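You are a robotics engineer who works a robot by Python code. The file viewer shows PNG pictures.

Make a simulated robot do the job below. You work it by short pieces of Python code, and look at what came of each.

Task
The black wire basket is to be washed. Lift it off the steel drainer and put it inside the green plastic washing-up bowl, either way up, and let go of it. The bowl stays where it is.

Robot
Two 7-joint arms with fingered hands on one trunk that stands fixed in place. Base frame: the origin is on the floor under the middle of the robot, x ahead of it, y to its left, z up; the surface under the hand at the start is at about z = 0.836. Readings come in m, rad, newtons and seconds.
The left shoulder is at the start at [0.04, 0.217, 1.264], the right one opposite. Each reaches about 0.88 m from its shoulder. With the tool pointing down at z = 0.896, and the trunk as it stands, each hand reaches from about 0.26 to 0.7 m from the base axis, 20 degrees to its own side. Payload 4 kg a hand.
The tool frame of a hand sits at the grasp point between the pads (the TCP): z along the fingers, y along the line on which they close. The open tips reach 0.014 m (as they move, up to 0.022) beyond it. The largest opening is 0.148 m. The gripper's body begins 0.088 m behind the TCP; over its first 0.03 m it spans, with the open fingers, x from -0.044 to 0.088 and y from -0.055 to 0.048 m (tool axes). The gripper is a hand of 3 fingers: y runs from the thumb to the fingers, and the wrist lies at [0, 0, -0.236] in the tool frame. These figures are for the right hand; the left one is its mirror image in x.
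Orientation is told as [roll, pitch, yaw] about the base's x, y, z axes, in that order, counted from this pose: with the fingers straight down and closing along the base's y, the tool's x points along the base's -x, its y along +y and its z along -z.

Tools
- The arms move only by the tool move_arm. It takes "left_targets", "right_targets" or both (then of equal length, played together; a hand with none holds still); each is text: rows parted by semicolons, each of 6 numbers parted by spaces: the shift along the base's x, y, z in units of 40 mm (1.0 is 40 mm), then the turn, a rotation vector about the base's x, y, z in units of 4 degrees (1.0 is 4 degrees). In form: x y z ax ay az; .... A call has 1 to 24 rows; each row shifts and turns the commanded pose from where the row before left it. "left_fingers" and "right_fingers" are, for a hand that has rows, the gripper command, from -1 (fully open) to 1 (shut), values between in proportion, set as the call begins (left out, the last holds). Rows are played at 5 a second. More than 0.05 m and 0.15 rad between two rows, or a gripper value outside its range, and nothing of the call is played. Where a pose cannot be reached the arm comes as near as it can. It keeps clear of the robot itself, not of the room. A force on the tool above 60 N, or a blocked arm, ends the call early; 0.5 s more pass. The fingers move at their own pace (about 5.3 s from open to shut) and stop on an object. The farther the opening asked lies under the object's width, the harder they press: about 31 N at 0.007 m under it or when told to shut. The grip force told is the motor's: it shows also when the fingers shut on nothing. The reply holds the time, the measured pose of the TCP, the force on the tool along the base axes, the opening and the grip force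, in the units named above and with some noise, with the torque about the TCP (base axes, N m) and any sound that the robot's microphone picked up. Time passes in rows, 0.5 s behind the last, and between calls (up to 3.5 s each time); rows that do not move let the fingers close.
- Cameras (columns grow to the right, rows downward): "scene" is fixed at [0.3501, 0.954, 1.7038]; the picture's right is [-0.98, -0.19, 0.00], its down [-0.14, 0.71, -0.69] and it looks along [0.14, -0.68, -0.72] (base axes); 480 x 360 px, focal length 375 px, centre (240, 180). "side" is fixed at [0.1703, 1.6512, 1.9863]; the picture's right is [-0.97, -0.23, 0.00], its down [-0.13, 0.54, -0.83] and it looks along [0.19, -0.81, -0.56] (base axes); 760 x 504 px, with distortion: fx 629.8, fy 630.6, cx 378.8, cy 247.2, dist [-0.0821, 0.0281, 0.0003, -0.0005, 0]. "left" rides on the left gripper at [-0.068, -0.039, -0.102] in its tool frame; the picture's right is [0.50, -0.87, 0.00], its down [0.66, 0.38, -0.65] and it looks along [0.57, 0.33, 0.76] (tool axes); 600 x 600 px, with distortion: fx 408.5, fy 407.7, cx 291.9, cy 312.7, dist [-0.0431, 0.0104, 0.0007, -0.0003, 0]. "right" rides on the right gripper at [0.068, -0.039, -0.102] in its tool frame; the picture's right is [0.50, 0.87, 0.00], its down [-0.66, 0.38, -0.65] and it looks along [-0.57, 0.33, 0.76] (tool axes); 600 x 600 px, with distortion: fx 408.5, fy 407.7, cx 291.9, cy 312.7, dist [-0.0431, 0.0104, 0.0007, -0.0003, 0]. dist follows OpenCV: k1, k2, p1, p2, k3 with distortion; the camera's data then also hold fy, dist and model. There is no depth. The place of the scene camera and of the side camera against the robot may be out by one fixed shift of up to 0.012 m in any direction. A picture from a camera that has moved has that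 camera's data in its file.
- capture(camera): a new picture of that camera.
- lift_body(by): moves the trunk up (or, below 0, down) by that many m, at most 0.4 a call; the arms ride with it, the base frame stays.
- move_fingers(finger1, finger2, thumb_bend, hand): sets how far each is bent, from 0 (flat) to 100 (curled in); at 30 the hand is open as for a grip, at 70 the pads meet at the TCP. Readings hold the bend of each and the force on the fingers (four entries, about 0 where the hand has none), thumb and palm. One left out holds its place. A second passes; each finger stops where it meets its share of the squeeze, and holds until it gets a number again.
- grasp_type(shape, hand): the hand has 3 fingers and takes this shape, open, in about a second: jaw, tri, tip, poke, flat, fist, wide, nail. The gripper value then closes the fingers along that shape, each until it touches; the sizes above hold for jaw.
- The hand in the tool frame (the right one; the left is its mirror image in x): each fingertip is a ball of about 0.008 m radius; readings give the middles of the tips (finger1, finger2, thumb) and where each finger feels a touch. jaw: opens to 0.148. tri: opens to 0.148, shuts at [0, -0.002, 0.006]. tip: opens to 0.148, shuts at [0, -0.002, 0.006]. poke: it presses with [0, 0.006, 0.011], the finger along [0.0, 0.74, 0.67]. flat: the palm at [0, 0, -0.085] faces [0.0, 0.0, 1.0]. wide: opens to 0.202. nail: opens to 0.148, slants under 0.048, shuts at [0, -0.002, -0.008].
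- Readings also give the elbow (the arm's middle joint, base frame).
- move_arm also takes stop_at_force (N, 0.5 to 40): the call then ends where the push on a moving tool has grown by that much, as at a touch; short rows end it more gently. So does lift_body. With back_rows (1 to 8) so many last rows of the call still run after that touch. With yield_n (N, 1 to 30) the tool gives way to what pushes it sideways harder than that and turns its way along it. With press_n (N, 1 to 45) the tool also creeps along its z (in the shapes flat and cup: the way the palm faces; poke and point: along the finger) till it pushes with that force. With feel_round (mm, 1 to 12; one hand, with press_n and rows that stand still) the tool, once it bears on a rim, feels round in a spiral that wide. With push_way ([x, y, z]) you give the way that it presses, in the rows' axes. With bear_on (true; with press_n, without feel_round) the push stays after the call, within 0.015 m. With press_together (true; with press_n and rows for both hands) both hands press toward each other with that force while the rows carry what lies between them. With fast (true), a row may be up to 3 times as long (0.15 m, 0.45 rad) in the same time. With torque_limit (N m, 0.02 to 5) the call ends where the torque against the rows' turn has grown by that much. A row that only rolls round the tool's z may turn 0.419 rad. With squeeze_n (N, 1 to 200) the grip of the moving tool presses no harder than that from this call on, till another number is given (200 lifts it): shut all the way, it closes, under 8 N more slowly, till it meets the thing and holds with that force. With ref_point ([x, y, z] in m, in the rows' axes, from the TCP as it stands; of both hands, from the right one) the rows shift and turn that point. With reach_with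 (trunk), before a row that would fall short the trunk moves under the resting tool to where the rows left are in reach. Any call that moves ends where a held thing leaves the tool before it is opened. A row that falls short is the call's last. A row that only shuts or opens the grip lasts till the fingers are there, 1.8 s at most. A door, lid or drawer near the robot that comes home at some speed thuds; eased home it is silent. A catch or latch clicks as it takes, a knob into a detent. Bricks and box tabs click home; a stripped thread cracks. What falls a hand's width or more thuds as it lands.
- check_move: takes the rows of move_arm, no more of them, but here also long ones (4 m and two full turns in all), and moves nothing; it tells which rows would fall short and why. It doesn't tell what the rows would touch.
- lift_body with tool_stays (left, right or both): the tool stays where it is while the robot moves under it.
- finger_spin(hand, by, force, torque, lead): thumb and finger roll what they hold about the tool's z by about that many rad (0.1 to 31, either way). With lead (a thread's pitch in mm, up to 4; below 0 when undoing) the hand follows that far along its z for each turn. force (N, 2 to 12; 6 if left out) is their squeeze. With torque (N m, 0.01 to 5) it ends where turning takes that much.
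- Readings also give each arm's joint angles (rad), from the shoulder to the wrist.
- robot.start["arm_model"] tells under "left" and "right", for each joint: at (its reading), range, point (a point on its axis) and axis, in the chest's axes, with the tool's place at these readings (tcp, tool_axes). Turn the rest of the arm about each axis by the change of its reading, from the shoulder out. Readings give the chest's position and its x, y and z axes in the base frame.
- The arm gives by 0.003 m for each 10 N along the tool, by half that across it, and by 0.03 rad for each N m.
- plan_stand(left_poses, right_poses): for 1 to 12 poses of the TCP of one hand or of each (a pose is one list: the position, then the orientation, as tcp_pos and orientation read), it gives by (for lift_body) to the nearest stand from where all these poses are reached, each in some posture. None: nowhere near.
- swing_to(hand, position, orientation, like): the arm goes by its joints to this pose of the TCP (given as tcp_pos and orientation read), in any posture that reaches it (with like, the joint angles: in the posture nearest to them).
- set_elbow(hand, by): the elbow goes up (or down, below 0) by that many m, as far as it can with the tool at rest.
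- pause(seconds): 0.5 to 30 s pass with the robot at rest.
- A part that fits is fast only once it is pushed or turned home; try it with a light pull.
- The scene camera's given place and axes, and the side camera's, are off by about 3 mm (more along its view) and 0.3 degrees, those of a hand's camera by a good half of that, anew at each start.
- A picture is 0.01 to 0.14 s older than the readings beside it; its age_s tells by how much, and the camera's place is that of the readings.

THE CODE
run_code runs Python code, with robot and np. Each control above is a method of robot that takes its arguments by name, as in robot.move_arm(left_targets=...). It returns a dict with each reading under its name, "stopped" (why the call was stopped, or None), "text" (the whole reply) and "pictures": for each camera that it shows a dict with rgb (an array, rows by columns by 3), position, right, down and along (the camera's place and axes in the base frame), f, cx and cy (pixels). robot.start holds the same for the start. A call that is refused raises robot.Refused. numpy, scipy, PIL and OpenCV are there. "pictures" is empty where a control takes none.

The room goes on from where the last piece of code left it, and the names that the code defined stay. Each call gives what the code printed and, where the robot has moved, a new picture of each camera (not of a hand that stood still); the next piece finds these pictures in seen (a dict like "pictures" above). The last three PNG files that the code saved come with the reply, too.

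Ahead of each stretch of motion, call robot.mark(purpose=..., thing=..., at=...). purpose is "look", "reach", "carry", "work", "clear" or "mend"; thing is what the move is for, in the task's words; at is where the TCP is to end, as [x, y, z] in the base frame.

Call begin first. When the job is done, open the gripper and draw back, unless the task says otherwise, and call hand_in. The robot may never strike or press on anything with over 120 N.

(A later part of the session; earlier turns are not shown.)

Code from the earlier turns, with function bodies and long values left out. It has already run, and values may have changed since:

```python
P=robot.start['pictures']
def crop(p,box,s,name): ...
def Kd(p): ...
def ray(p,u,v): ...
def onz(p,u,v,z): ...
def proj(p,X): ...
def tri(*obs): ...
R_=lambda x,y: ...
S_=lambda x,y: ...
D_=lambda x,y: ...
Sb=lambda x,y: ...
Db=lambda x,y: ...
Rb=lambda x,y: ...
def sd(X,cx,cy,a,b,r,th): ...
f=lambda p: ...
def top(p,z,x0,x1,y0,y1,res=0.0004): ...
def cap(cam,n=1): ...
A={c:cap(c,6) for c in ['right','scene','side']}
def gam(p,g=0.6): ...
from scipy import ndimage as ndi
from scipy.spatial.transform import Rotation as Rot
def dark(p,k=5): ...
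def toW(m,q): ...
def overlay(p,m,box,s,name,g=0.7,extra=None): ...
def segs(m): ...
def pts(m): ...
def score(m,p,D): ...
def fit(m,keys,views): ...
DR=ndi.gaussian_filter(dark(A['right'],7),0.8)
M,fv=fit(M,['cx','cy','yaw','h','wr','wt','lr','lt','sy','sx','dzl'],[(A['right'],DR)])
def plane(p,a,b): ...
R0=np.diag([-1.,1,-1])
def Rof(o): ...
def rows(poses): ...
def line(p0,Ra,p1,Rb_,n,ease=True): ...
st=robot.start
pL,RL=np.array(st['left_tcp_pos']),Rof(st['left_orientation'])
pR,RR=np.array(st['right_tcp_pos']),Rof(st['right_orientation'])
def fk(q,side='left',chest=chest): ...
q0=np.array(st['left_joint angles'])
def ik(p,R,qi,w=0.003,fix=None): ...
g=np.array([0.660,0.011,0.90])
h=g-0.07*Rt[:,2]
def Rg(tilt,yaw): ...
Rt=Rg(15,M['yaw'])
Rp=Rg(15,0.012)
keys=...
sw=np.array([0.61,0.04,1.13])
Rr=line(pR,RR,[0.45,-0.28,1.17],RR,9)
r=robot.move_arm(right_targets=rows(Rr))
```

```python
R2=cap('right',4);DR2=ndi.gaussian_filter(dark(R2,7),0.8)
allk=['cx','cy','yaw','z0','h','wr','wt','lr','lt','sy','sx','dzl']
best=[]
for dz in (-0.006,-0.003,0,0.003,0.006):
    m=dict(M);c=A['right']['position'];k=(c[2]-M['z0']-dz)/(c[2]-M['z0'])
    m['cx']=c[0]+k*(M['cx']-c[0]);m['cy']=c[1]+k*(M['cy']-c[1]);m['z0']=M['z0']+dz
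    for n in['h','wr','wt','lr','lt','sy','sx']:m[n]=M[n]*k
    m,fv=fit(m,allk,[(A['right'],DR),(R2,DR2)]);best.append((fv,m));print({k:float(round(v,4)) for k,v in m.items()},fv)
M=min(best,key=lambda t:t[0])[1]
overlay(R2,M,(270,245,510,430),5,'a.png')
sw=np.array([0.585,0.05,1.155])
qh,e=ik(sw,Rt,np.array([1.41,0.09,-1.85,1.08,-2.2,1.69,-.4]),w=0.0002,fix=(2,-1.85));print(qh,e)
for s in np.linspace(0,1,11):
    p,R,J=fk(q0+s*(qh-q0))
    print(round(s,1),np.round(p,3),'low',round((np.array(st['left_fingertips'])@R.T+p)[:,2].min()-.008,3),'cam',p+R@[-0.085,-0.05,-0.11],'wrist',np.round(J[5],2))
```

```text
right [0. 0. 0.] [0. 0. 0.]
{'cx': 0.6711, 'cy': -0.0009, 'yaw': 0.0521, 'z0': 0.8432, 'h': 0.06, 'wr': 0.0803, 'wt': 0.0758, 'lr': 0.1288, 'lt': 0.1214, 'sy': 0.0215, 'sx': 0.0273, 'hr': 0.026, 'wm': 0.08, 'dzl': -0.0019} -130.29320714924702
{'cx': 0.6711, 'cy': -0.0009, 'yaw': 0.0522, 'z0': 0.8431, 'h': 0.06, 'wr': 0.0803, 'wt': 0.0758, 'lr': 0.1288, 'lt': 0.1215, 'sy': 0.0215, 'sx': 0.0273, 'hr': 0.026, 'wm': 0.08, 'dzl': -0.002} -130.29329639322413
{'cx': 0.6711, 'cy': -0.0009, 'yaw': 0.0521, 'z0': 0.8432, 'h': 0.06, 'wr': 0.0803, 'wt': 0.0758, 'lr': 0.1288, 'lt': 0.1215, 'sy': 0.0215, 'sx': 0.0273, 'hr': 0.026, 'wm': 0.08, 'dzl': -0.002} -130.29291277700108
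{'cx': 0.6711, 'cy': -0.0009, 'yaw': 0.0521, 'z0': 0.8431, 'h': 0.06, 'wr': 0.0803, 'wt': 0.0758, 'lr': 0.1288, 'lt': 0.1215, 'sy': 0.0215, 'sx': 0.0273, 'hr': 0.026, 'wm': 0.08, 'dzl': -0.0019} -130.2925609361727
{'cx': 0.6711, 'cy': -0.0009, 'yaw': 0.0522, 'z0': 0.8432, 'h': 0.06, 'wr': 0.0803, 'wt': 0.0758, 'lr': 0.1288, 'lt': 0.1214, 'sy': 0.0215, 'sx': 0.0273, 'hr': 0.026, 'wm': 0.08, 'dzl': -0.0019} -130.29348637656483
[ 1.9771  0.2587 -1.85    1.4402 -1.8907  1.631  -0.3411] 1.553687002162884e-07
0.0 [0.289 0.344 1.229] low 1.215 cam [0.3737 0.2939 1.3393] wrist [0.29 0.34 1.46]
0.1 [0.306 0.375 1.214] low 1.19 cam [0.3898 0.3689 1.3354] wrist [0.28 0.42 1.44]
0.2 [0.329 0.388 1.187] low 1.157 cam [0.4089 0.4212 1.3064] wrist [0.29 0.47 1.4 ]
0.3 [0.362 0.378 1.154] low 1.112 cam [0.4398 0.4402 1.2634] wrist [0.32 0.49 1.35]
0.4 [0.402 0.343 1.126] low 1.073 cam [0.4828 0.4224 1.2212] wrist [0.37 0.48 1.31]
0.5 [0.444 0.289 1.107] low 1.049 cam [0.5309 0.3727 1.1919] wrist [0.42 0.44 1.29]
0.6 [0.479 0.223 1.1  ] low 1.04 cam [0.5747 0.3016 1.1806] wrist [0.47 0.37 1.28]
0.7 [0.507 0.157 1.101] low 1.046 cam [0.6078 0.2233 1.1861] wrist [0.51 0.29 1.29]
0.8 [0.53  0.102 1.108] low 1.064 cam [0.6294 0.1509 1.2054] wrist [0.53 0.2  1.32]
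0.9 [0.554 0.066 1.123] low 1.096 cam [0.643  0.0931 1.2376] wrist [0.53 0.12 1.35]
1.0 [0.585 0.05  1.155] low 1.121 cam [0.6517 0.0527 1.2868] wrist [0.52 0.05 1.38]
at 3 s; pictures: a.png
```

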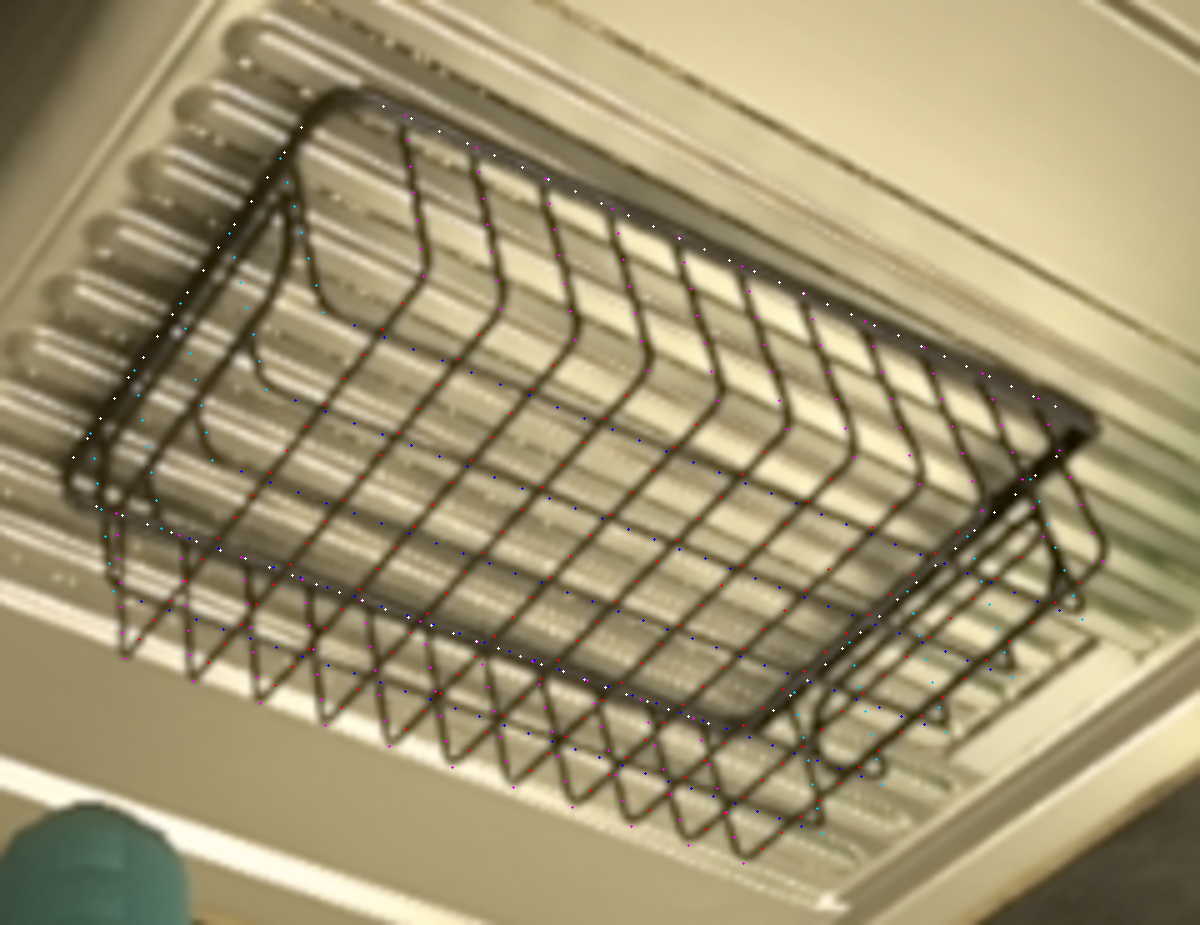

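```python
o=Rot.from_matrix(Rt@R0).as_euler('xyz')
robot.mark(purpose='reach',thing='black wire basket',at=[float(v) for v in sw])
r=robot.swing_to(hand='left',position=[float(v) for v in sw],orientation=[float(v) for v in o],like=[float(v) for v in qh]);print(o,r['text'])
```

```text
[-0.1332 -0.2261  0.5907] time: 8.5
left_tcp_pos: [0.5842, 0.0494, 1.1548]
left_orientation: [-0.134, -0.225, 0.593]
left_wrist_force: [-0.3, 0.5, -0.3]
left_ft_torque: [0.0, 0.05, 0.02]
left_opening: 0.1478
left_finger_force: 0.1
left_shape: jaw
left_bend: [30.0, 30.0, 30.0]
left_finger forces: [0.0, 0.1, 0.0, 0.0, 0.0, 0.0]
left_fingertips: [[-0.0706, 0.0411, 0.0058], [0.0707, 0.0408, 0.0055], [0.0004, -0.0819, 0.0057]]
left_joint angles: [1.988, 0.271, -1.847, 1.471, -1.894, 1.634, -0.319]
left_elbow: [0.3706, 0.2885, 1.4001]
right_tcp_pos: [0.4466, -0.2866, 1.1694]
right_orientation: [0.002, 0.002, -0.001]
right_wrist_force: [0.9, 0.1, -0.3]
right_ft_torque: [0.0, 0.01, -0.01]
right_opening: 0.148
right_finger_force: 0.1
right_shape: jaw
right_bend: [30.0, 30.0, 30.0]
right_finger forces: [0.0, 0.1, 0.0, 0.1, 0.0, 0.0]
right_fingertips: [[0.0708, 0.0415, 0.0057], [-0.0707, 0.0413, 0.0057], [0.0007, -0.0816, 0.0064]]
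right_joint angles: [1.789, 0.932, -1.395, 1.892, -2.215, 2.363, 1.693]
right_elbow: [0.2742, -0.492, 1.3216]
trunk travel left (down, up): [-0.434, 0.072]
chest position: [0.0061, -0.0012, 1.2639]
chest axes: [[1.0, 0.0, -0.0047], [0.0, 1.0, 0.0011], [0.0047, -0.0011, 1.0]]
at 9 s; pictures: scene, left, side
```

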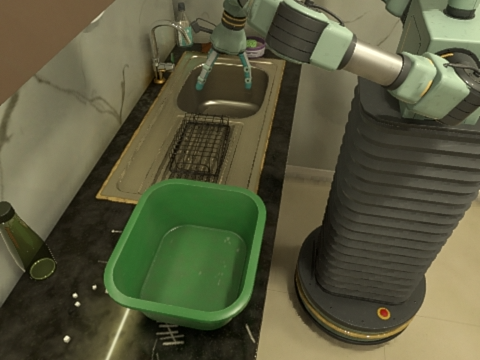

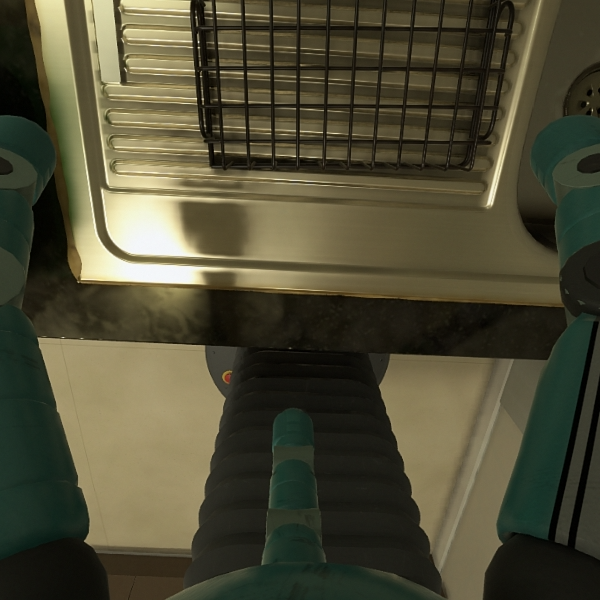

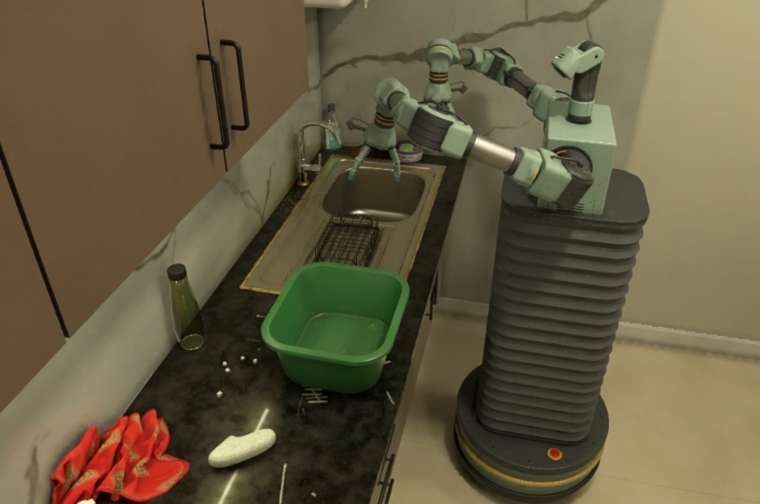

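```python
L1=cap('left',4)
overlay(L1,M,(180,0,530,190),4,'a.png')
hov=toW(M,[-0.030,M['sy']/2,0])[0];hov[2]=0.958
path=line(sw,Rt,hov,Rt,9)
gr=toW(M,[-0.013,M['sy']/2,0])[0];gr[2]=0.893
c=robot.check_move(left_targets=rows(path+line(hov,Rt,gr,Rt,4)[1:]));print(hov,gr,c['text'])
if 'every row' in c['text']:
    robot.mark(purpose='reach',thing='black wire basket',at=[float(v) for v in hov])
    r=robot.move_arm(left_targets=rows(path),left_fingers=-0.25);print(r['text'])
```

```text
left [0. 0. 0.] [0. 0. 0.]
[0.6406 0.0083 0.958 ] [0.6576 0.0091 0.893 ] every row is in reach
left fingertips at the last pose, as now bent (base frame): [[0.695, 0.082, 0.898], [0.58, 0.005, 0.866], [0.702, -0.06, 0.898]]
time: 10.9
left_tcp_pos: [0.6392, 0.0081, 0.9585]
left_orientation: [-0.132, -0.225, 0.593]
left_wrist_force: [0.9, -0.2, 0.2]
left_ft_torque: [-0.01, -0.02, 0.0]
left_opening: 0.0917
left_finger_force: 0.0
left_shape: jaw
left_bend: [45.0, 45.0, 45.0]
left_finger forces: [0.0, 0.1, 0.0, 0.0, 0.1, 0.0]
left_fingertips: [[-0.0468, 0.0269, 0.0058], [0.0471, 0.0276, 0.0058], [-0.0001, -0.0542, 0.0057]]
left_joint angles: [1.604, 0.08, -1.922, 1.131, -2.026, 1.361, -0.269]
left_elbow: [0.4069, 0.2186, 1.2664]
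right_tcp_pos: [0.4466, -0.2866, 1.1695]
right_orientation: [0.002, 0.002, 0.001]
right_wrist_force: [0.0, 0.5, -1.1]
right_ft_torque: [0.01, -0.04, -0.04]
right_opening: 0.148
right_finger_force: 0.1
right_shape: jaw
right_bend: [30.0, 30.0, 30.0]
right_finger forces: [0.0, 0.0, 0.0, 0.1, 0.1, 0.0]
right_fingertips: [[0.0708, 0.0415, 0.0057], [-0.0707, 0.0413, 0.0057], [0.0007, -0.0816, 0.0064]]
right_joint angles: [1.789, 0.932, -1.395, 1.892, -2.215, 2.363, 1.695]
right_elbow: [0.2761, -0.491, 1.3203]
left joints allow a turn about the tool's z of: [2.618, -3.665]
trunk travel left (down, up): [-0.434, 0.072]
chest position: [0.0063, -0.0017, 1.2639]
chest axes: [[1.0, 0.0, -0.0049], [0.0, 1.0, 0.0015], [0.0049, -0.0015, 1.0]]
at 11 s; pictures: scene, left, side, a.png
```

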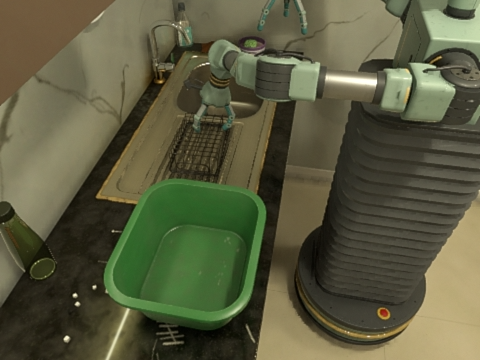

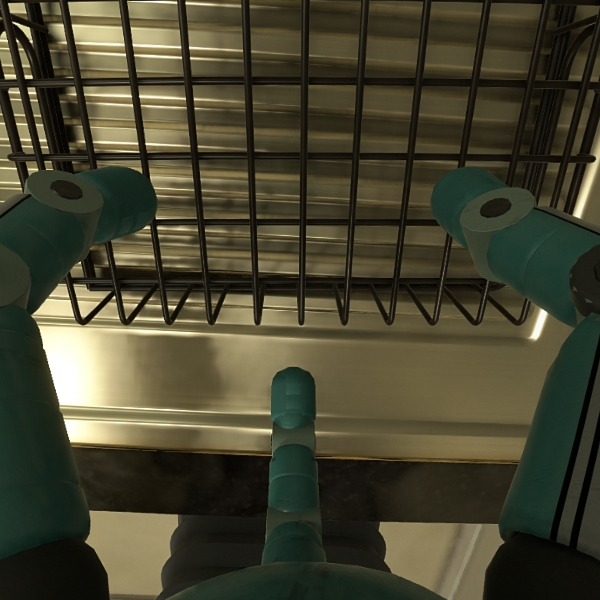

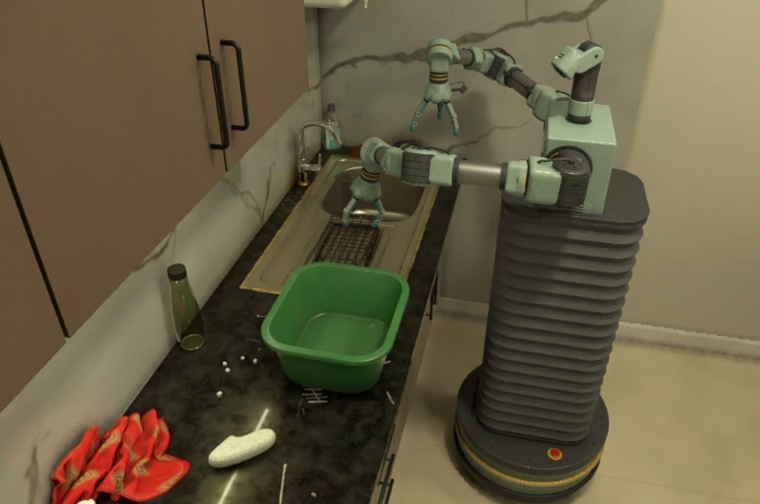

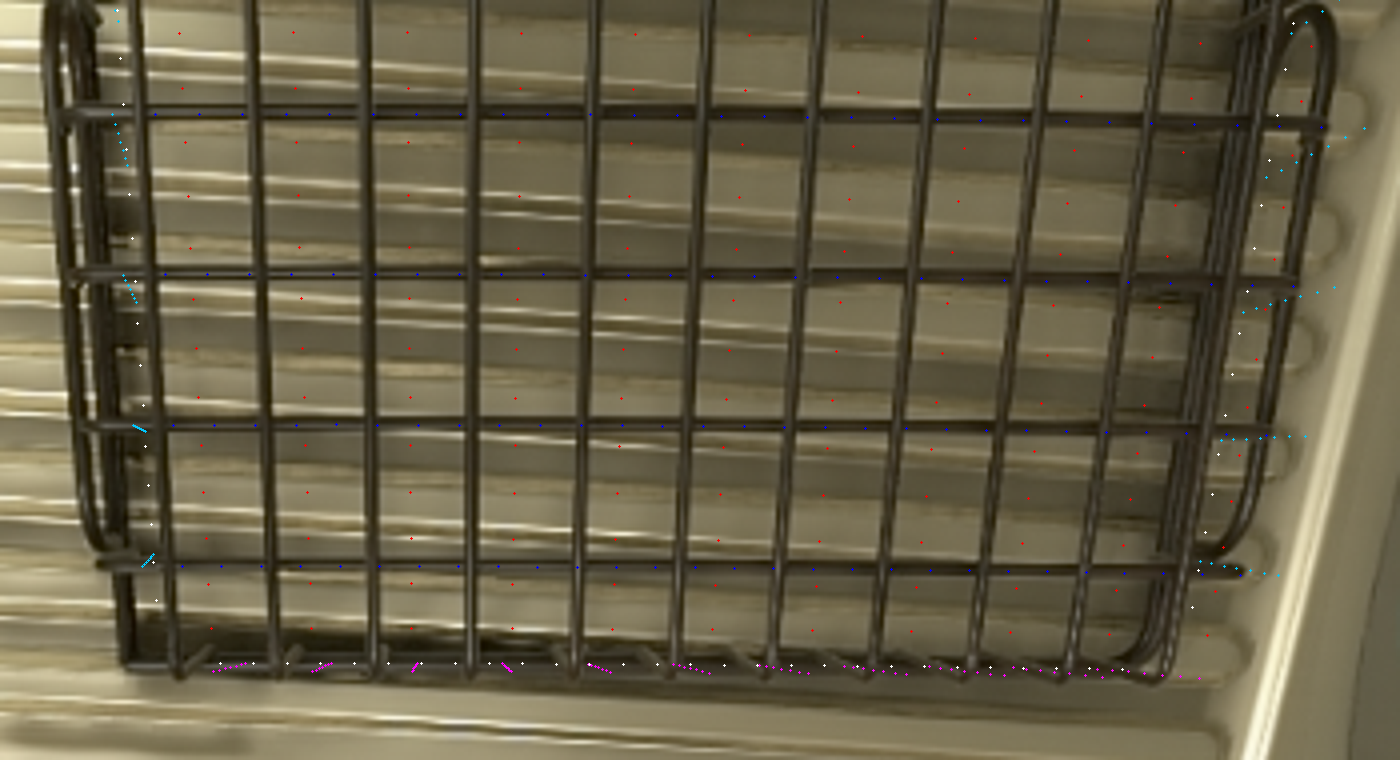

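```python
L2=cap('left',4);R3=cap('right',4)
DL1=ndi.gaussian_filter(dark(L1,9),1.2);DL2=ndi.gaussian_filter(dark(L2,17),2.5)
ML=dict(M);ML['cy']+=0.008
for it in range(2):
    ML,fv=fit(ML,['cx','cy','yaw','z0','sy','sx'],[(L1,DL1),(L2,DL2)]);print({k:float(round(v,4)) for k,v in ML.items()},fv)
M2,fv=fit(ML,['cx','cy','yaw','z0'],[(L2,DL2)]);print({k:float(round(v,4)) for k,v in M2.items()},fv)
def tips(r):return np.array(r['left_fingertips'])@Rof(r['left_orientation']).T+r['left_tcp_pos']
rc=robot.capture(camera='left');print(rc['text'][:300])
T=tips(r);print(T)
print('cam in tool',Rof(r['left_orientation']).T@(L2['position']-r['left_tcp_pos']),L2['position'],r['pictures']['left']['position'] if r['pictures'] else None)
overlay(L2,ML,(0,0,600,450),2,'a.png',extra=T)
overlay(R3,M,(270,245,510,460),5,'b.png',extra=T)
```

```text
left [0. 0. 0.] [0. 0. 0.]
right [0. 0. 0.] [0. 0. 0.]
{'cx': 0.6717, 'cy': 0.0061, 'yaw': 0.0538, 'z0': 0.839, 'h': 0.06, 'wr': 0.0803, 'wt': 0.0758, 'lr': 0.1288, 'lt': 0.1214, 'sy': 0.0218, 'sx': 0.0277, 'hr': 0.026, 'wm': 0.08, 'dzl': -0.0019} -96.02139656757952
{'cx': 0.6716, 'cy': 0.006, 'yaw': 0.0534, 'z0': 0.8391, 'h': 0.06, 'wr': 0.0803, 'wt': 0.0758, 'lr': 0.1288, 'lt': 0.1214, 'sy': 0.0218, 'sx': 0.0277, 'hr': 0.026, 'wm': 0.08, 'dzl': -0.0019} -96.0697599308177
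{'cx': 0.6714, 'cy': 0.0058, 'yaw': 0.0522, 'z0': 0.8392, 'h': 0.06, 'wr': 0.0803, 'wt': 0.0758, 'lr': 0.1288, 'lt': 0.1214, 'sy': 0.0218, 'sx': 0.0277, 'hr': 0.026, 'wm': 0.08, 'dzl': -0.0019} -53.987113595515645
taken
[[ 0.6643  0.0562  0.9599]
 [ 0.588   0.0057  0.9388]
 [ 0.6695 -0.0372  0.96  ]]
cam in tool [-0.0667 -0.0376 -0.1031] [0.6866 0.0114 1.0778] None
at 11 s; pictures: a.png, b.png
```

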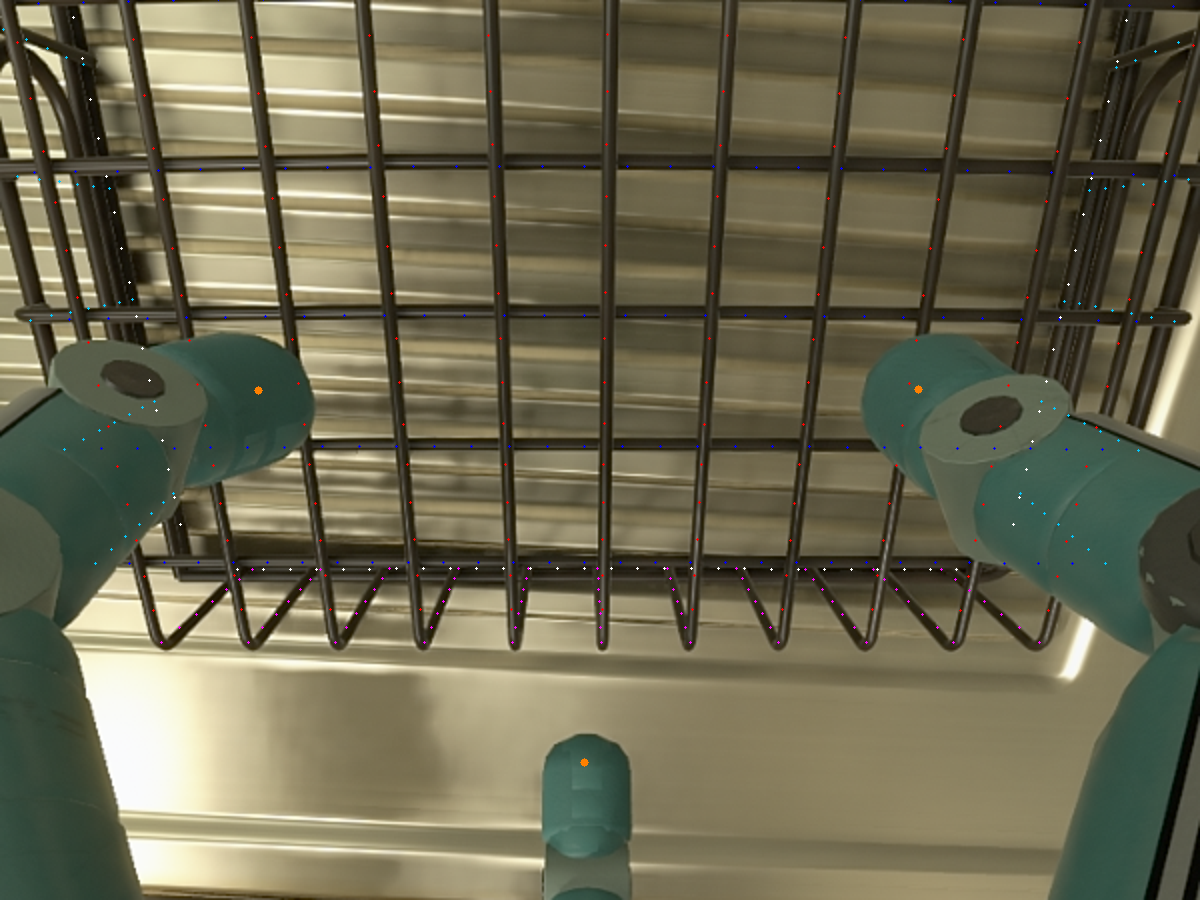

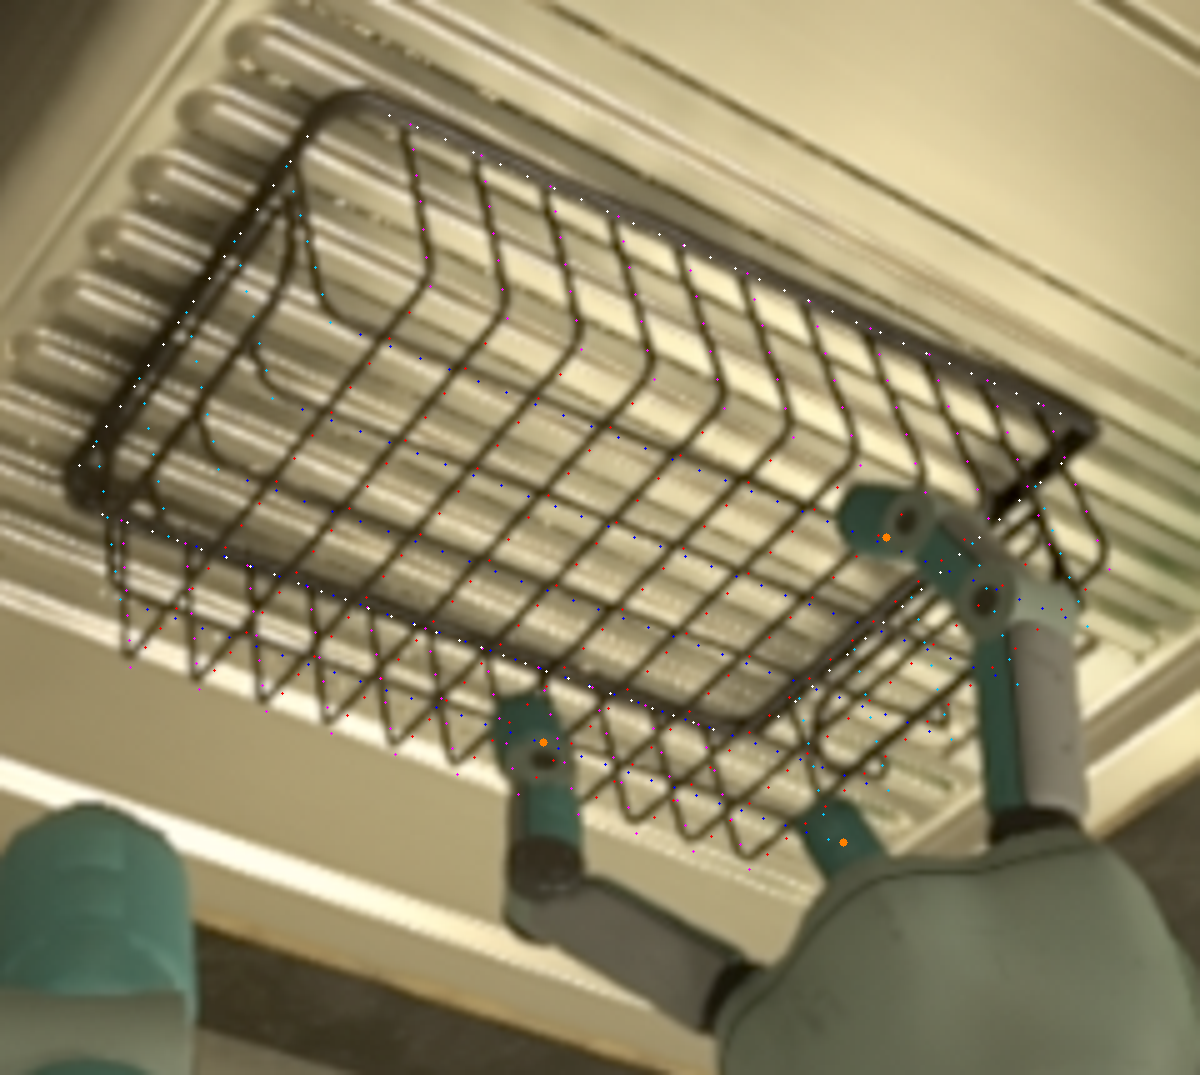

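```python
Rn=Rof(r['left_orientation']);pn=np.array(r['left_tcp_pos'])
def fingerpt(p,uv,rad,Rn,pn,off=0.009):
    o,d=ray(p,*uv);o=Rn.T@(o-pn);d=Rn.T@d
    rad=np.array(rad,float);n=np.cross(rad,[0,0,1.]);n*=np.sign(n@o)
    X=o+d*(off-n@o)/(n@d);return np.round(1000*np.array([X@rad,X[2]]),1)
f1=[-.866,.5,0];f2=[.866,.5,0];th=[0,-1,0]
print('now f1 DIP',fingerpt(L2,(66,189.5),f1,Rn,pn),'thumb DIP',fingerpt(L2,(495,207.5),th,Rn,pn),'thumb PIP',fingerpt(L2,(607,277),th,Rn,pn,0.01))
print('open f1 DIP',fingerpt(P['left'],(-3,165),f1,RL,pL),'thumb DIP',fingerpt(P['left'],(594,165),th,RL,pL),'thumb PIP',fingerpt(P['left'],(610,278),th,RL,pL,0.01))
z=lambda x,y:(270+(x+.5)/5-.5,245+(y+.5)/5-.5)
print('side view f2: tip',fingerpt(R3,z(866,515),f2,Rn,pn,0),'DIP',fingerpt(R3,z(907,521),f2,Rn,pn),'PIP',fingerpt(R3,z(986,600),f2,Rn,pn,0.01))
crop(gam(L2),(0,130,200,330),5,'a.png');crop(gam(L2),(220,250,380,480),5,'b.png')
```

```text
now f1 DIP [ 63.2 -18.2] thumb DIP [ 56.5 -20.3] thumb PIP [ 62.4 -51.9]
open f1 DIP [ 76.8 -18.8] thumb DIP [ 78.6 -20.6] thumb PIP [ 64.5 -52.2]
side view f2: tip [54.3 15.8] DIP [64.7 -7.6] PIP [ 67.  -42.9]
at 11 s; pictures: a.png, b.png
```

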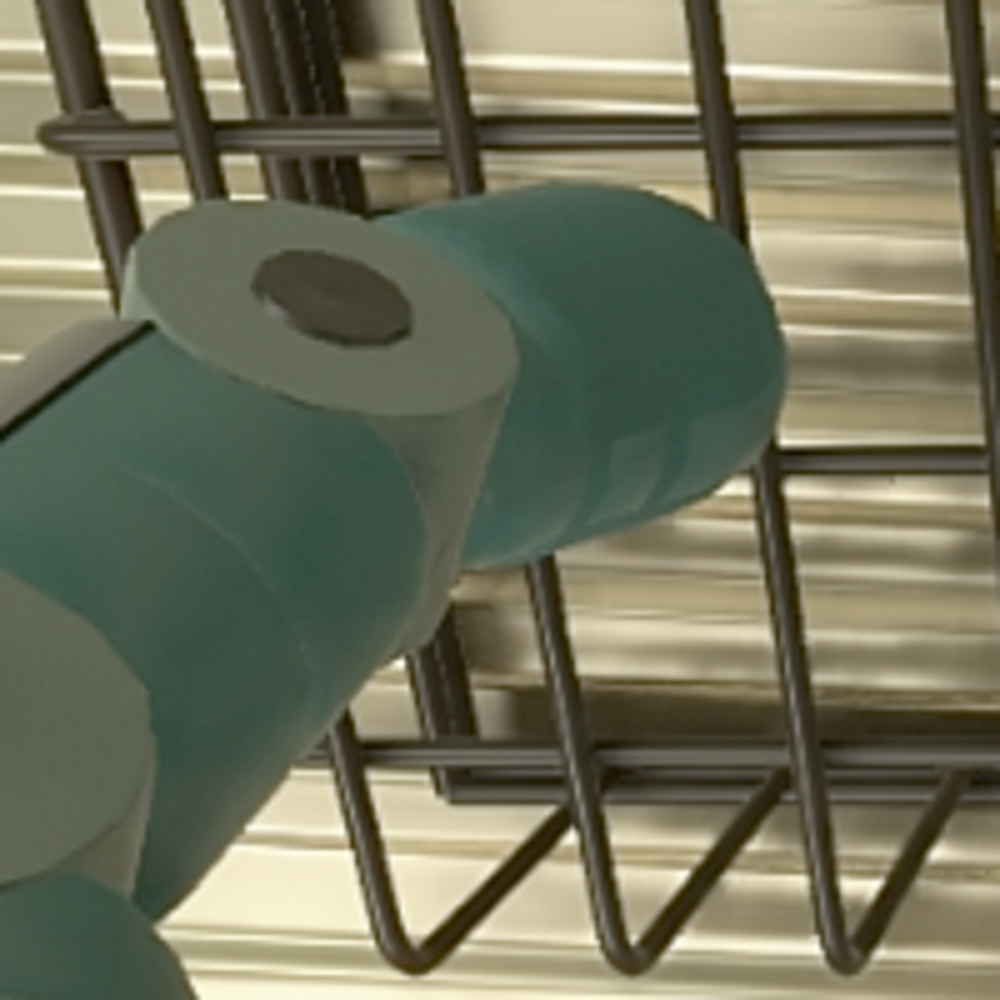

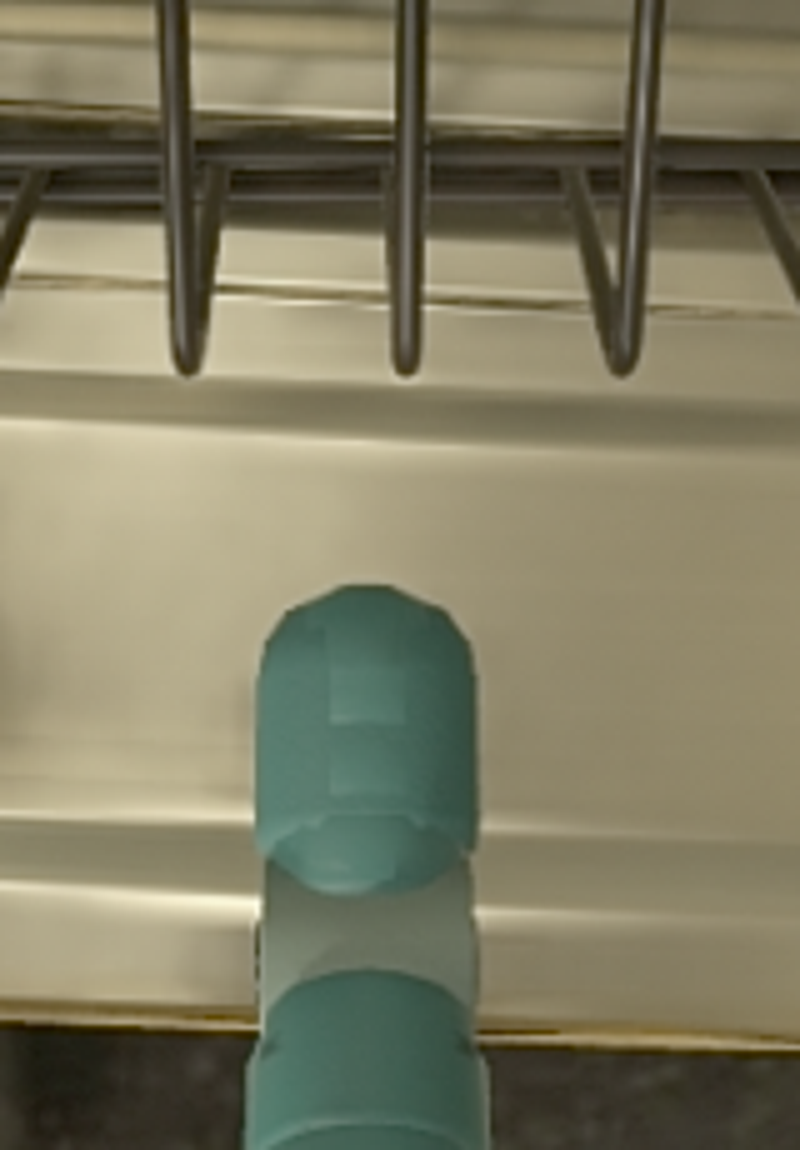

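```python
def toB(m,X):return Rot.from_euler('z',-m['yaw']).apply(np.atleast_2d(X)-[m['cx'],m['cy'],m['z0']+m['h']])*1000
Rt2=Rg(10,M2['yaw'])
pre=toW(M2,[-0.0215,M2['sy']/2,M2['h']+0.0255])[0]
gr=toW(M2,[-0.0125,M2['sy']/2-0.001,M2['h']-0.006])[0]
path=line(pn,Rt,pre,Rt2,5)
c=robot.check_move(left_targets=rows(path+line(pre,Rt2,gr,Rt2,4)[1:]));print(pre,gr,c['text'])
if 'every row' in c['text']:
    robot.mark(purpose='reach',thing='black wire basket',at=[float(v) for v in pre])
    r=robot.move_arm(left_targets=rows(path),left_fingers=-0.124)
    def show(r):print('\n'.join(l for l in r['text'].split('\n') if not l.startswith(('right','chest axes','trunk'))))
    show(r)
    L3=cap('left',3);DL3=ndi.gaussian_filter(dark(L3,19),2.5)
    M3,fv=fit(M2,['cx','cy','yaw','z0'],[(L3,DL3)]);print({k:float(round(v,4)) for k,v in M3.items()},fv)
    print(toB(M3,tips(r)))
    overlay(L3,M3,(0,0,600,450),2,'a.png',extra=tips(r))
```

```text
[0.6494 0.0156 0.9247] [0.6584 0.0151 0.8932] every row is in reach
left fingertips at the last pose, as now bent (base frame): [[0.685, 0.064, 0.892], [0.608, 0.012, 0.877], [0.69, -0.03, 0.891]]
time: 12.3
left_tcp_pos: [0.6513, 0.0159, 0.9242]
left_orientation: [-0.087, -0.152, 0.585]
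left_wrist_force: [0.0, -0.5, -0.1]
left_ft_torque: [0.01, -0.04, 0.0]
left_opening: 0.0828
left_finger_force: 0.0
left_shape: jaw
left_bend: [48.0, 48.0, 47.0]
left_finger forces: [0.0, 0.1, 0.0, 0.0, 0.1, 0.1]
left_fingertips: [[-0.0417, 0.0252, 0.0058], [0.0425, 0.025, 0.0064], [-0.0005, -0.0501, 0.005]]
left_joint angles: [1.52, 0.017, -1.913, 0.878, -1.929, 1.379, -0.489]
left_elbow: [0.4044, 0.1944, 1.2368]
left joints allow a turn about the tool's z of: [2.443, -3.665]
chest position: [0.0065, -0.0017, 1.2639]
left [0. 0. 0.] [0. 0. 0.]
{'cx': 0.6737, 'cy': 0.0055, 'yaw': 0.0519, 'z0': 0.8395, 'h': 0.06, 'wr': 0.0803, 'wt': 0.0758, 'lr': 0.1288, 'lt': 0.1214, 'sy': 0.0218, 'sx': 0.0277, 'hr': 0.026, 'wm': 0.08, 'dzl': -0.0019} -54.977978439876495
[[  2.2349  54.2453  23.1432]
 [-69.2407  11.7743   9.8204]
 [  4.2937 -31.5621  24.1601]]
at 12 s; pictures: scene, left, side, a.png
```

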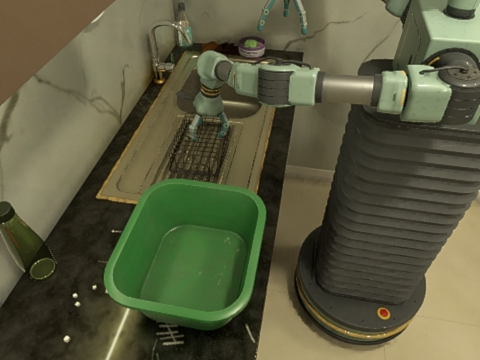

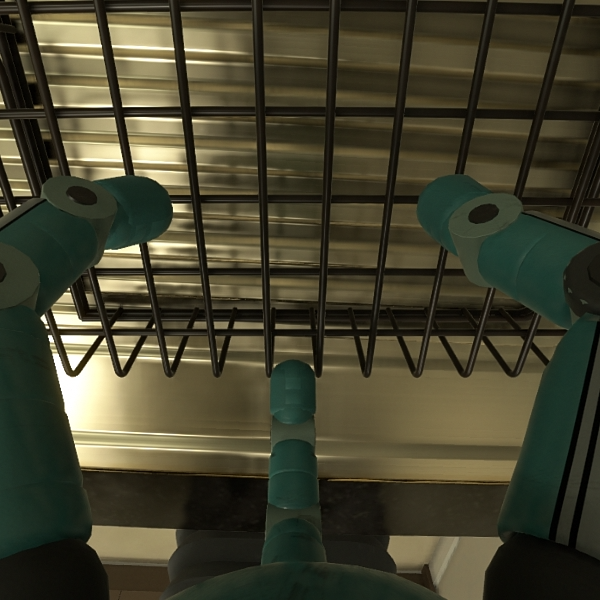

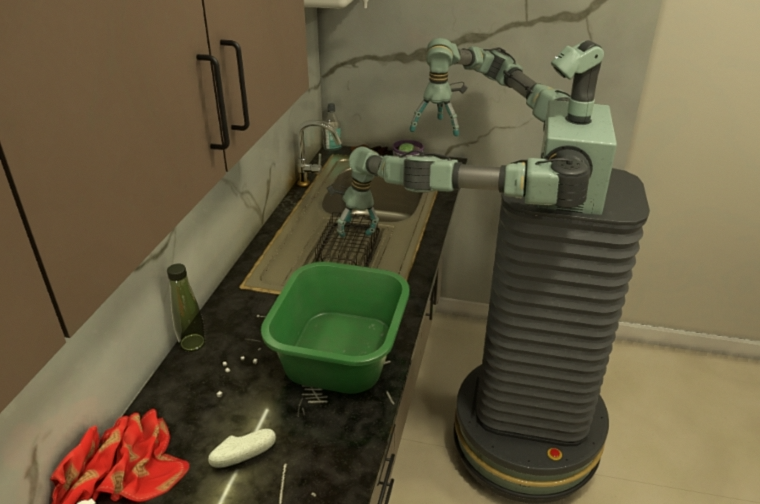

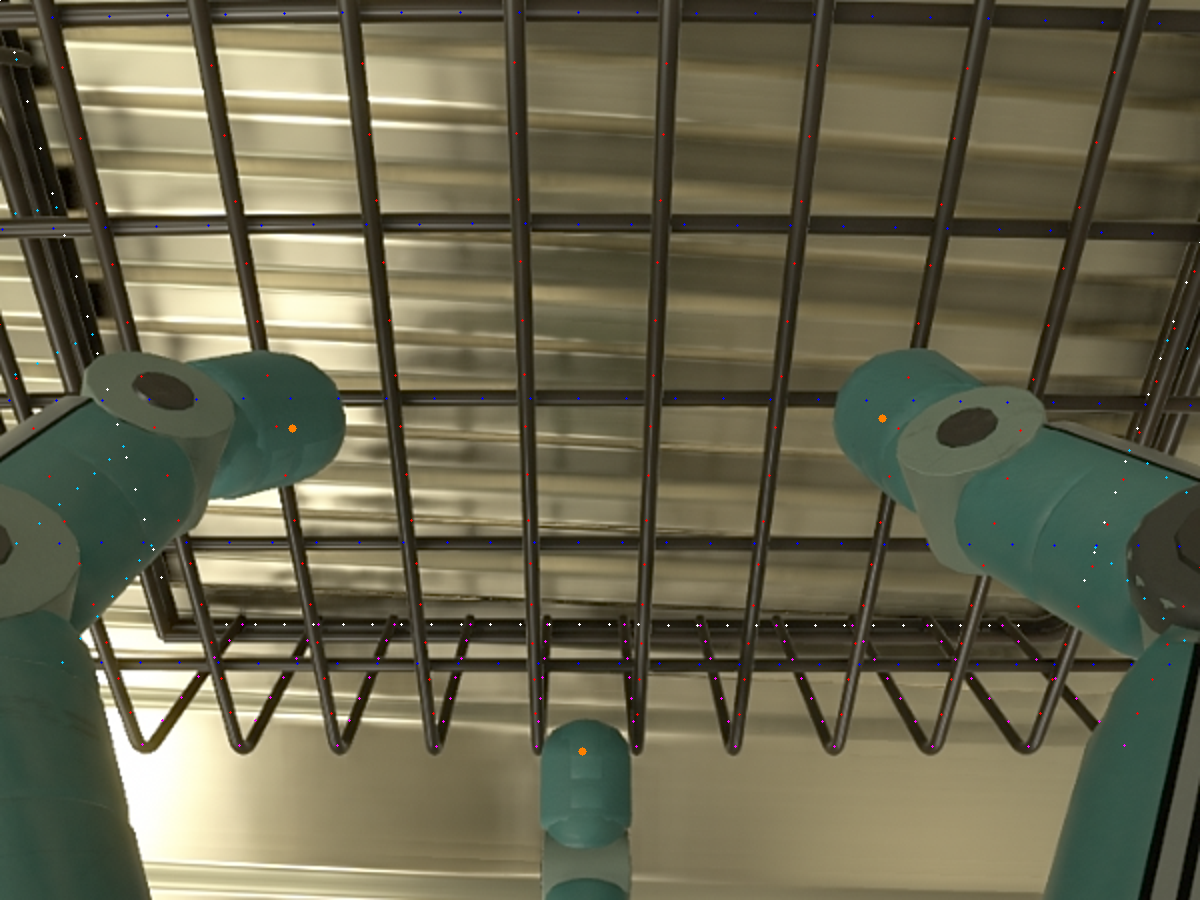

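```python
def relrows(ps,yaw):
    ps=Rot.from_euler('z',yaw).apply(np.array([[0,0,0]]+ps)/1000.)
    return rows([(p,np.eye(3)) for p in ps]),ps[-1]
ins=[[0.6,0,-6],[1.5,0,-12],[5.5,0,-19],[8.5,-0.2,-25],[9.2,-0.8,-29],[9.5,-1.2,-32]]
tx,d=relrows(ins,M3['yaw'])
robot.mark(purpose='reach',thing='black wire basket',at=[float(v) for v in np.array(r['left_tcp_pos'])+d])
r=robot.move_arm(left_targets=tx,stop_at_force=6);show(r)
L4=cap('left',3);DL4=ndi.gaussian_filter(dark(L4,21),3)
M4,fv=fit(M3,['cx','cy','yaw','z0'],[(L4,DL4)]);print({k:float(round(v,4)) for k,v in M4.items()},fv)
print(toB(M4,tips(r)))
overlay(L4,M4,(0,0,600,450),2,'a.png',extra=tips(r))
crop(gam(cap('right',3),0.7),(270,245,510,460),5,'b.png')
```

```text
time: 14.4
left_tcp_pos: [0.6626, 0.0143, 0.8937]
left_orientation: [-0.085, -0.157, 0.585]
left_wrist_force: [-0.6, -0.5, 5.3]
left_ft_torque: [0.12, -0.12, 0.0]
left_opening: 0.0802
left_finger_force: 0.1
left_shape: jaw
left_bend: [49.0, 48.0, 48.0]
left_finger forces: [5.0, 0.6, 0.0, 0.0, 2.4, 0.0]
left_fingertips: [[-0.0411, 0.0234, 0.0057], [0.0425, 0.025, 0.0064], [-0.0004, -0.0479, 0.0063]]
left_touch: [[-0.0499, 0.0323, -0.0015], [0.0584, 0.0229, -0.0174], [0.0041, -0.0564, -0.0032]]
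left_joint angles: [1.445, -0.051, -1.913, 0.693, -1.915, 1.342, -0.581]
left_elbow: [0.3971, 0.1716, 1.2097]
left joints allow a turn about the tool's z of: [2.269, -3.665]
chest position: [0.0045, -0.0027, 1.2628]
left [0. 0. 0.] [0. 0. 0.]
{'cx': 0.6732, 'cy': 0.0053, 'yaw': 0.051, 'z0': 0.8399, 'h': 0.06, 'wr': 0.0803, 'wt': 0.0758, 'lr': 0.1288, 'lt': 0.1214, 'sy': 0.0218, 'sx': 0.0277, 'hr': 0.026, 'wm': 0.08, 'dzl': -0.0019} -46.06283654944038
[[ 14.232   50.4465  -7.3492]
 [-57.5143   9.8088 -21.2436]
 [ 15.0775 -31.6441  -8.3246]]
right [0. 0. 0.] [0. 0. 0.]
at 14 s; pictures: scene, left, side, a.png, b.png
```

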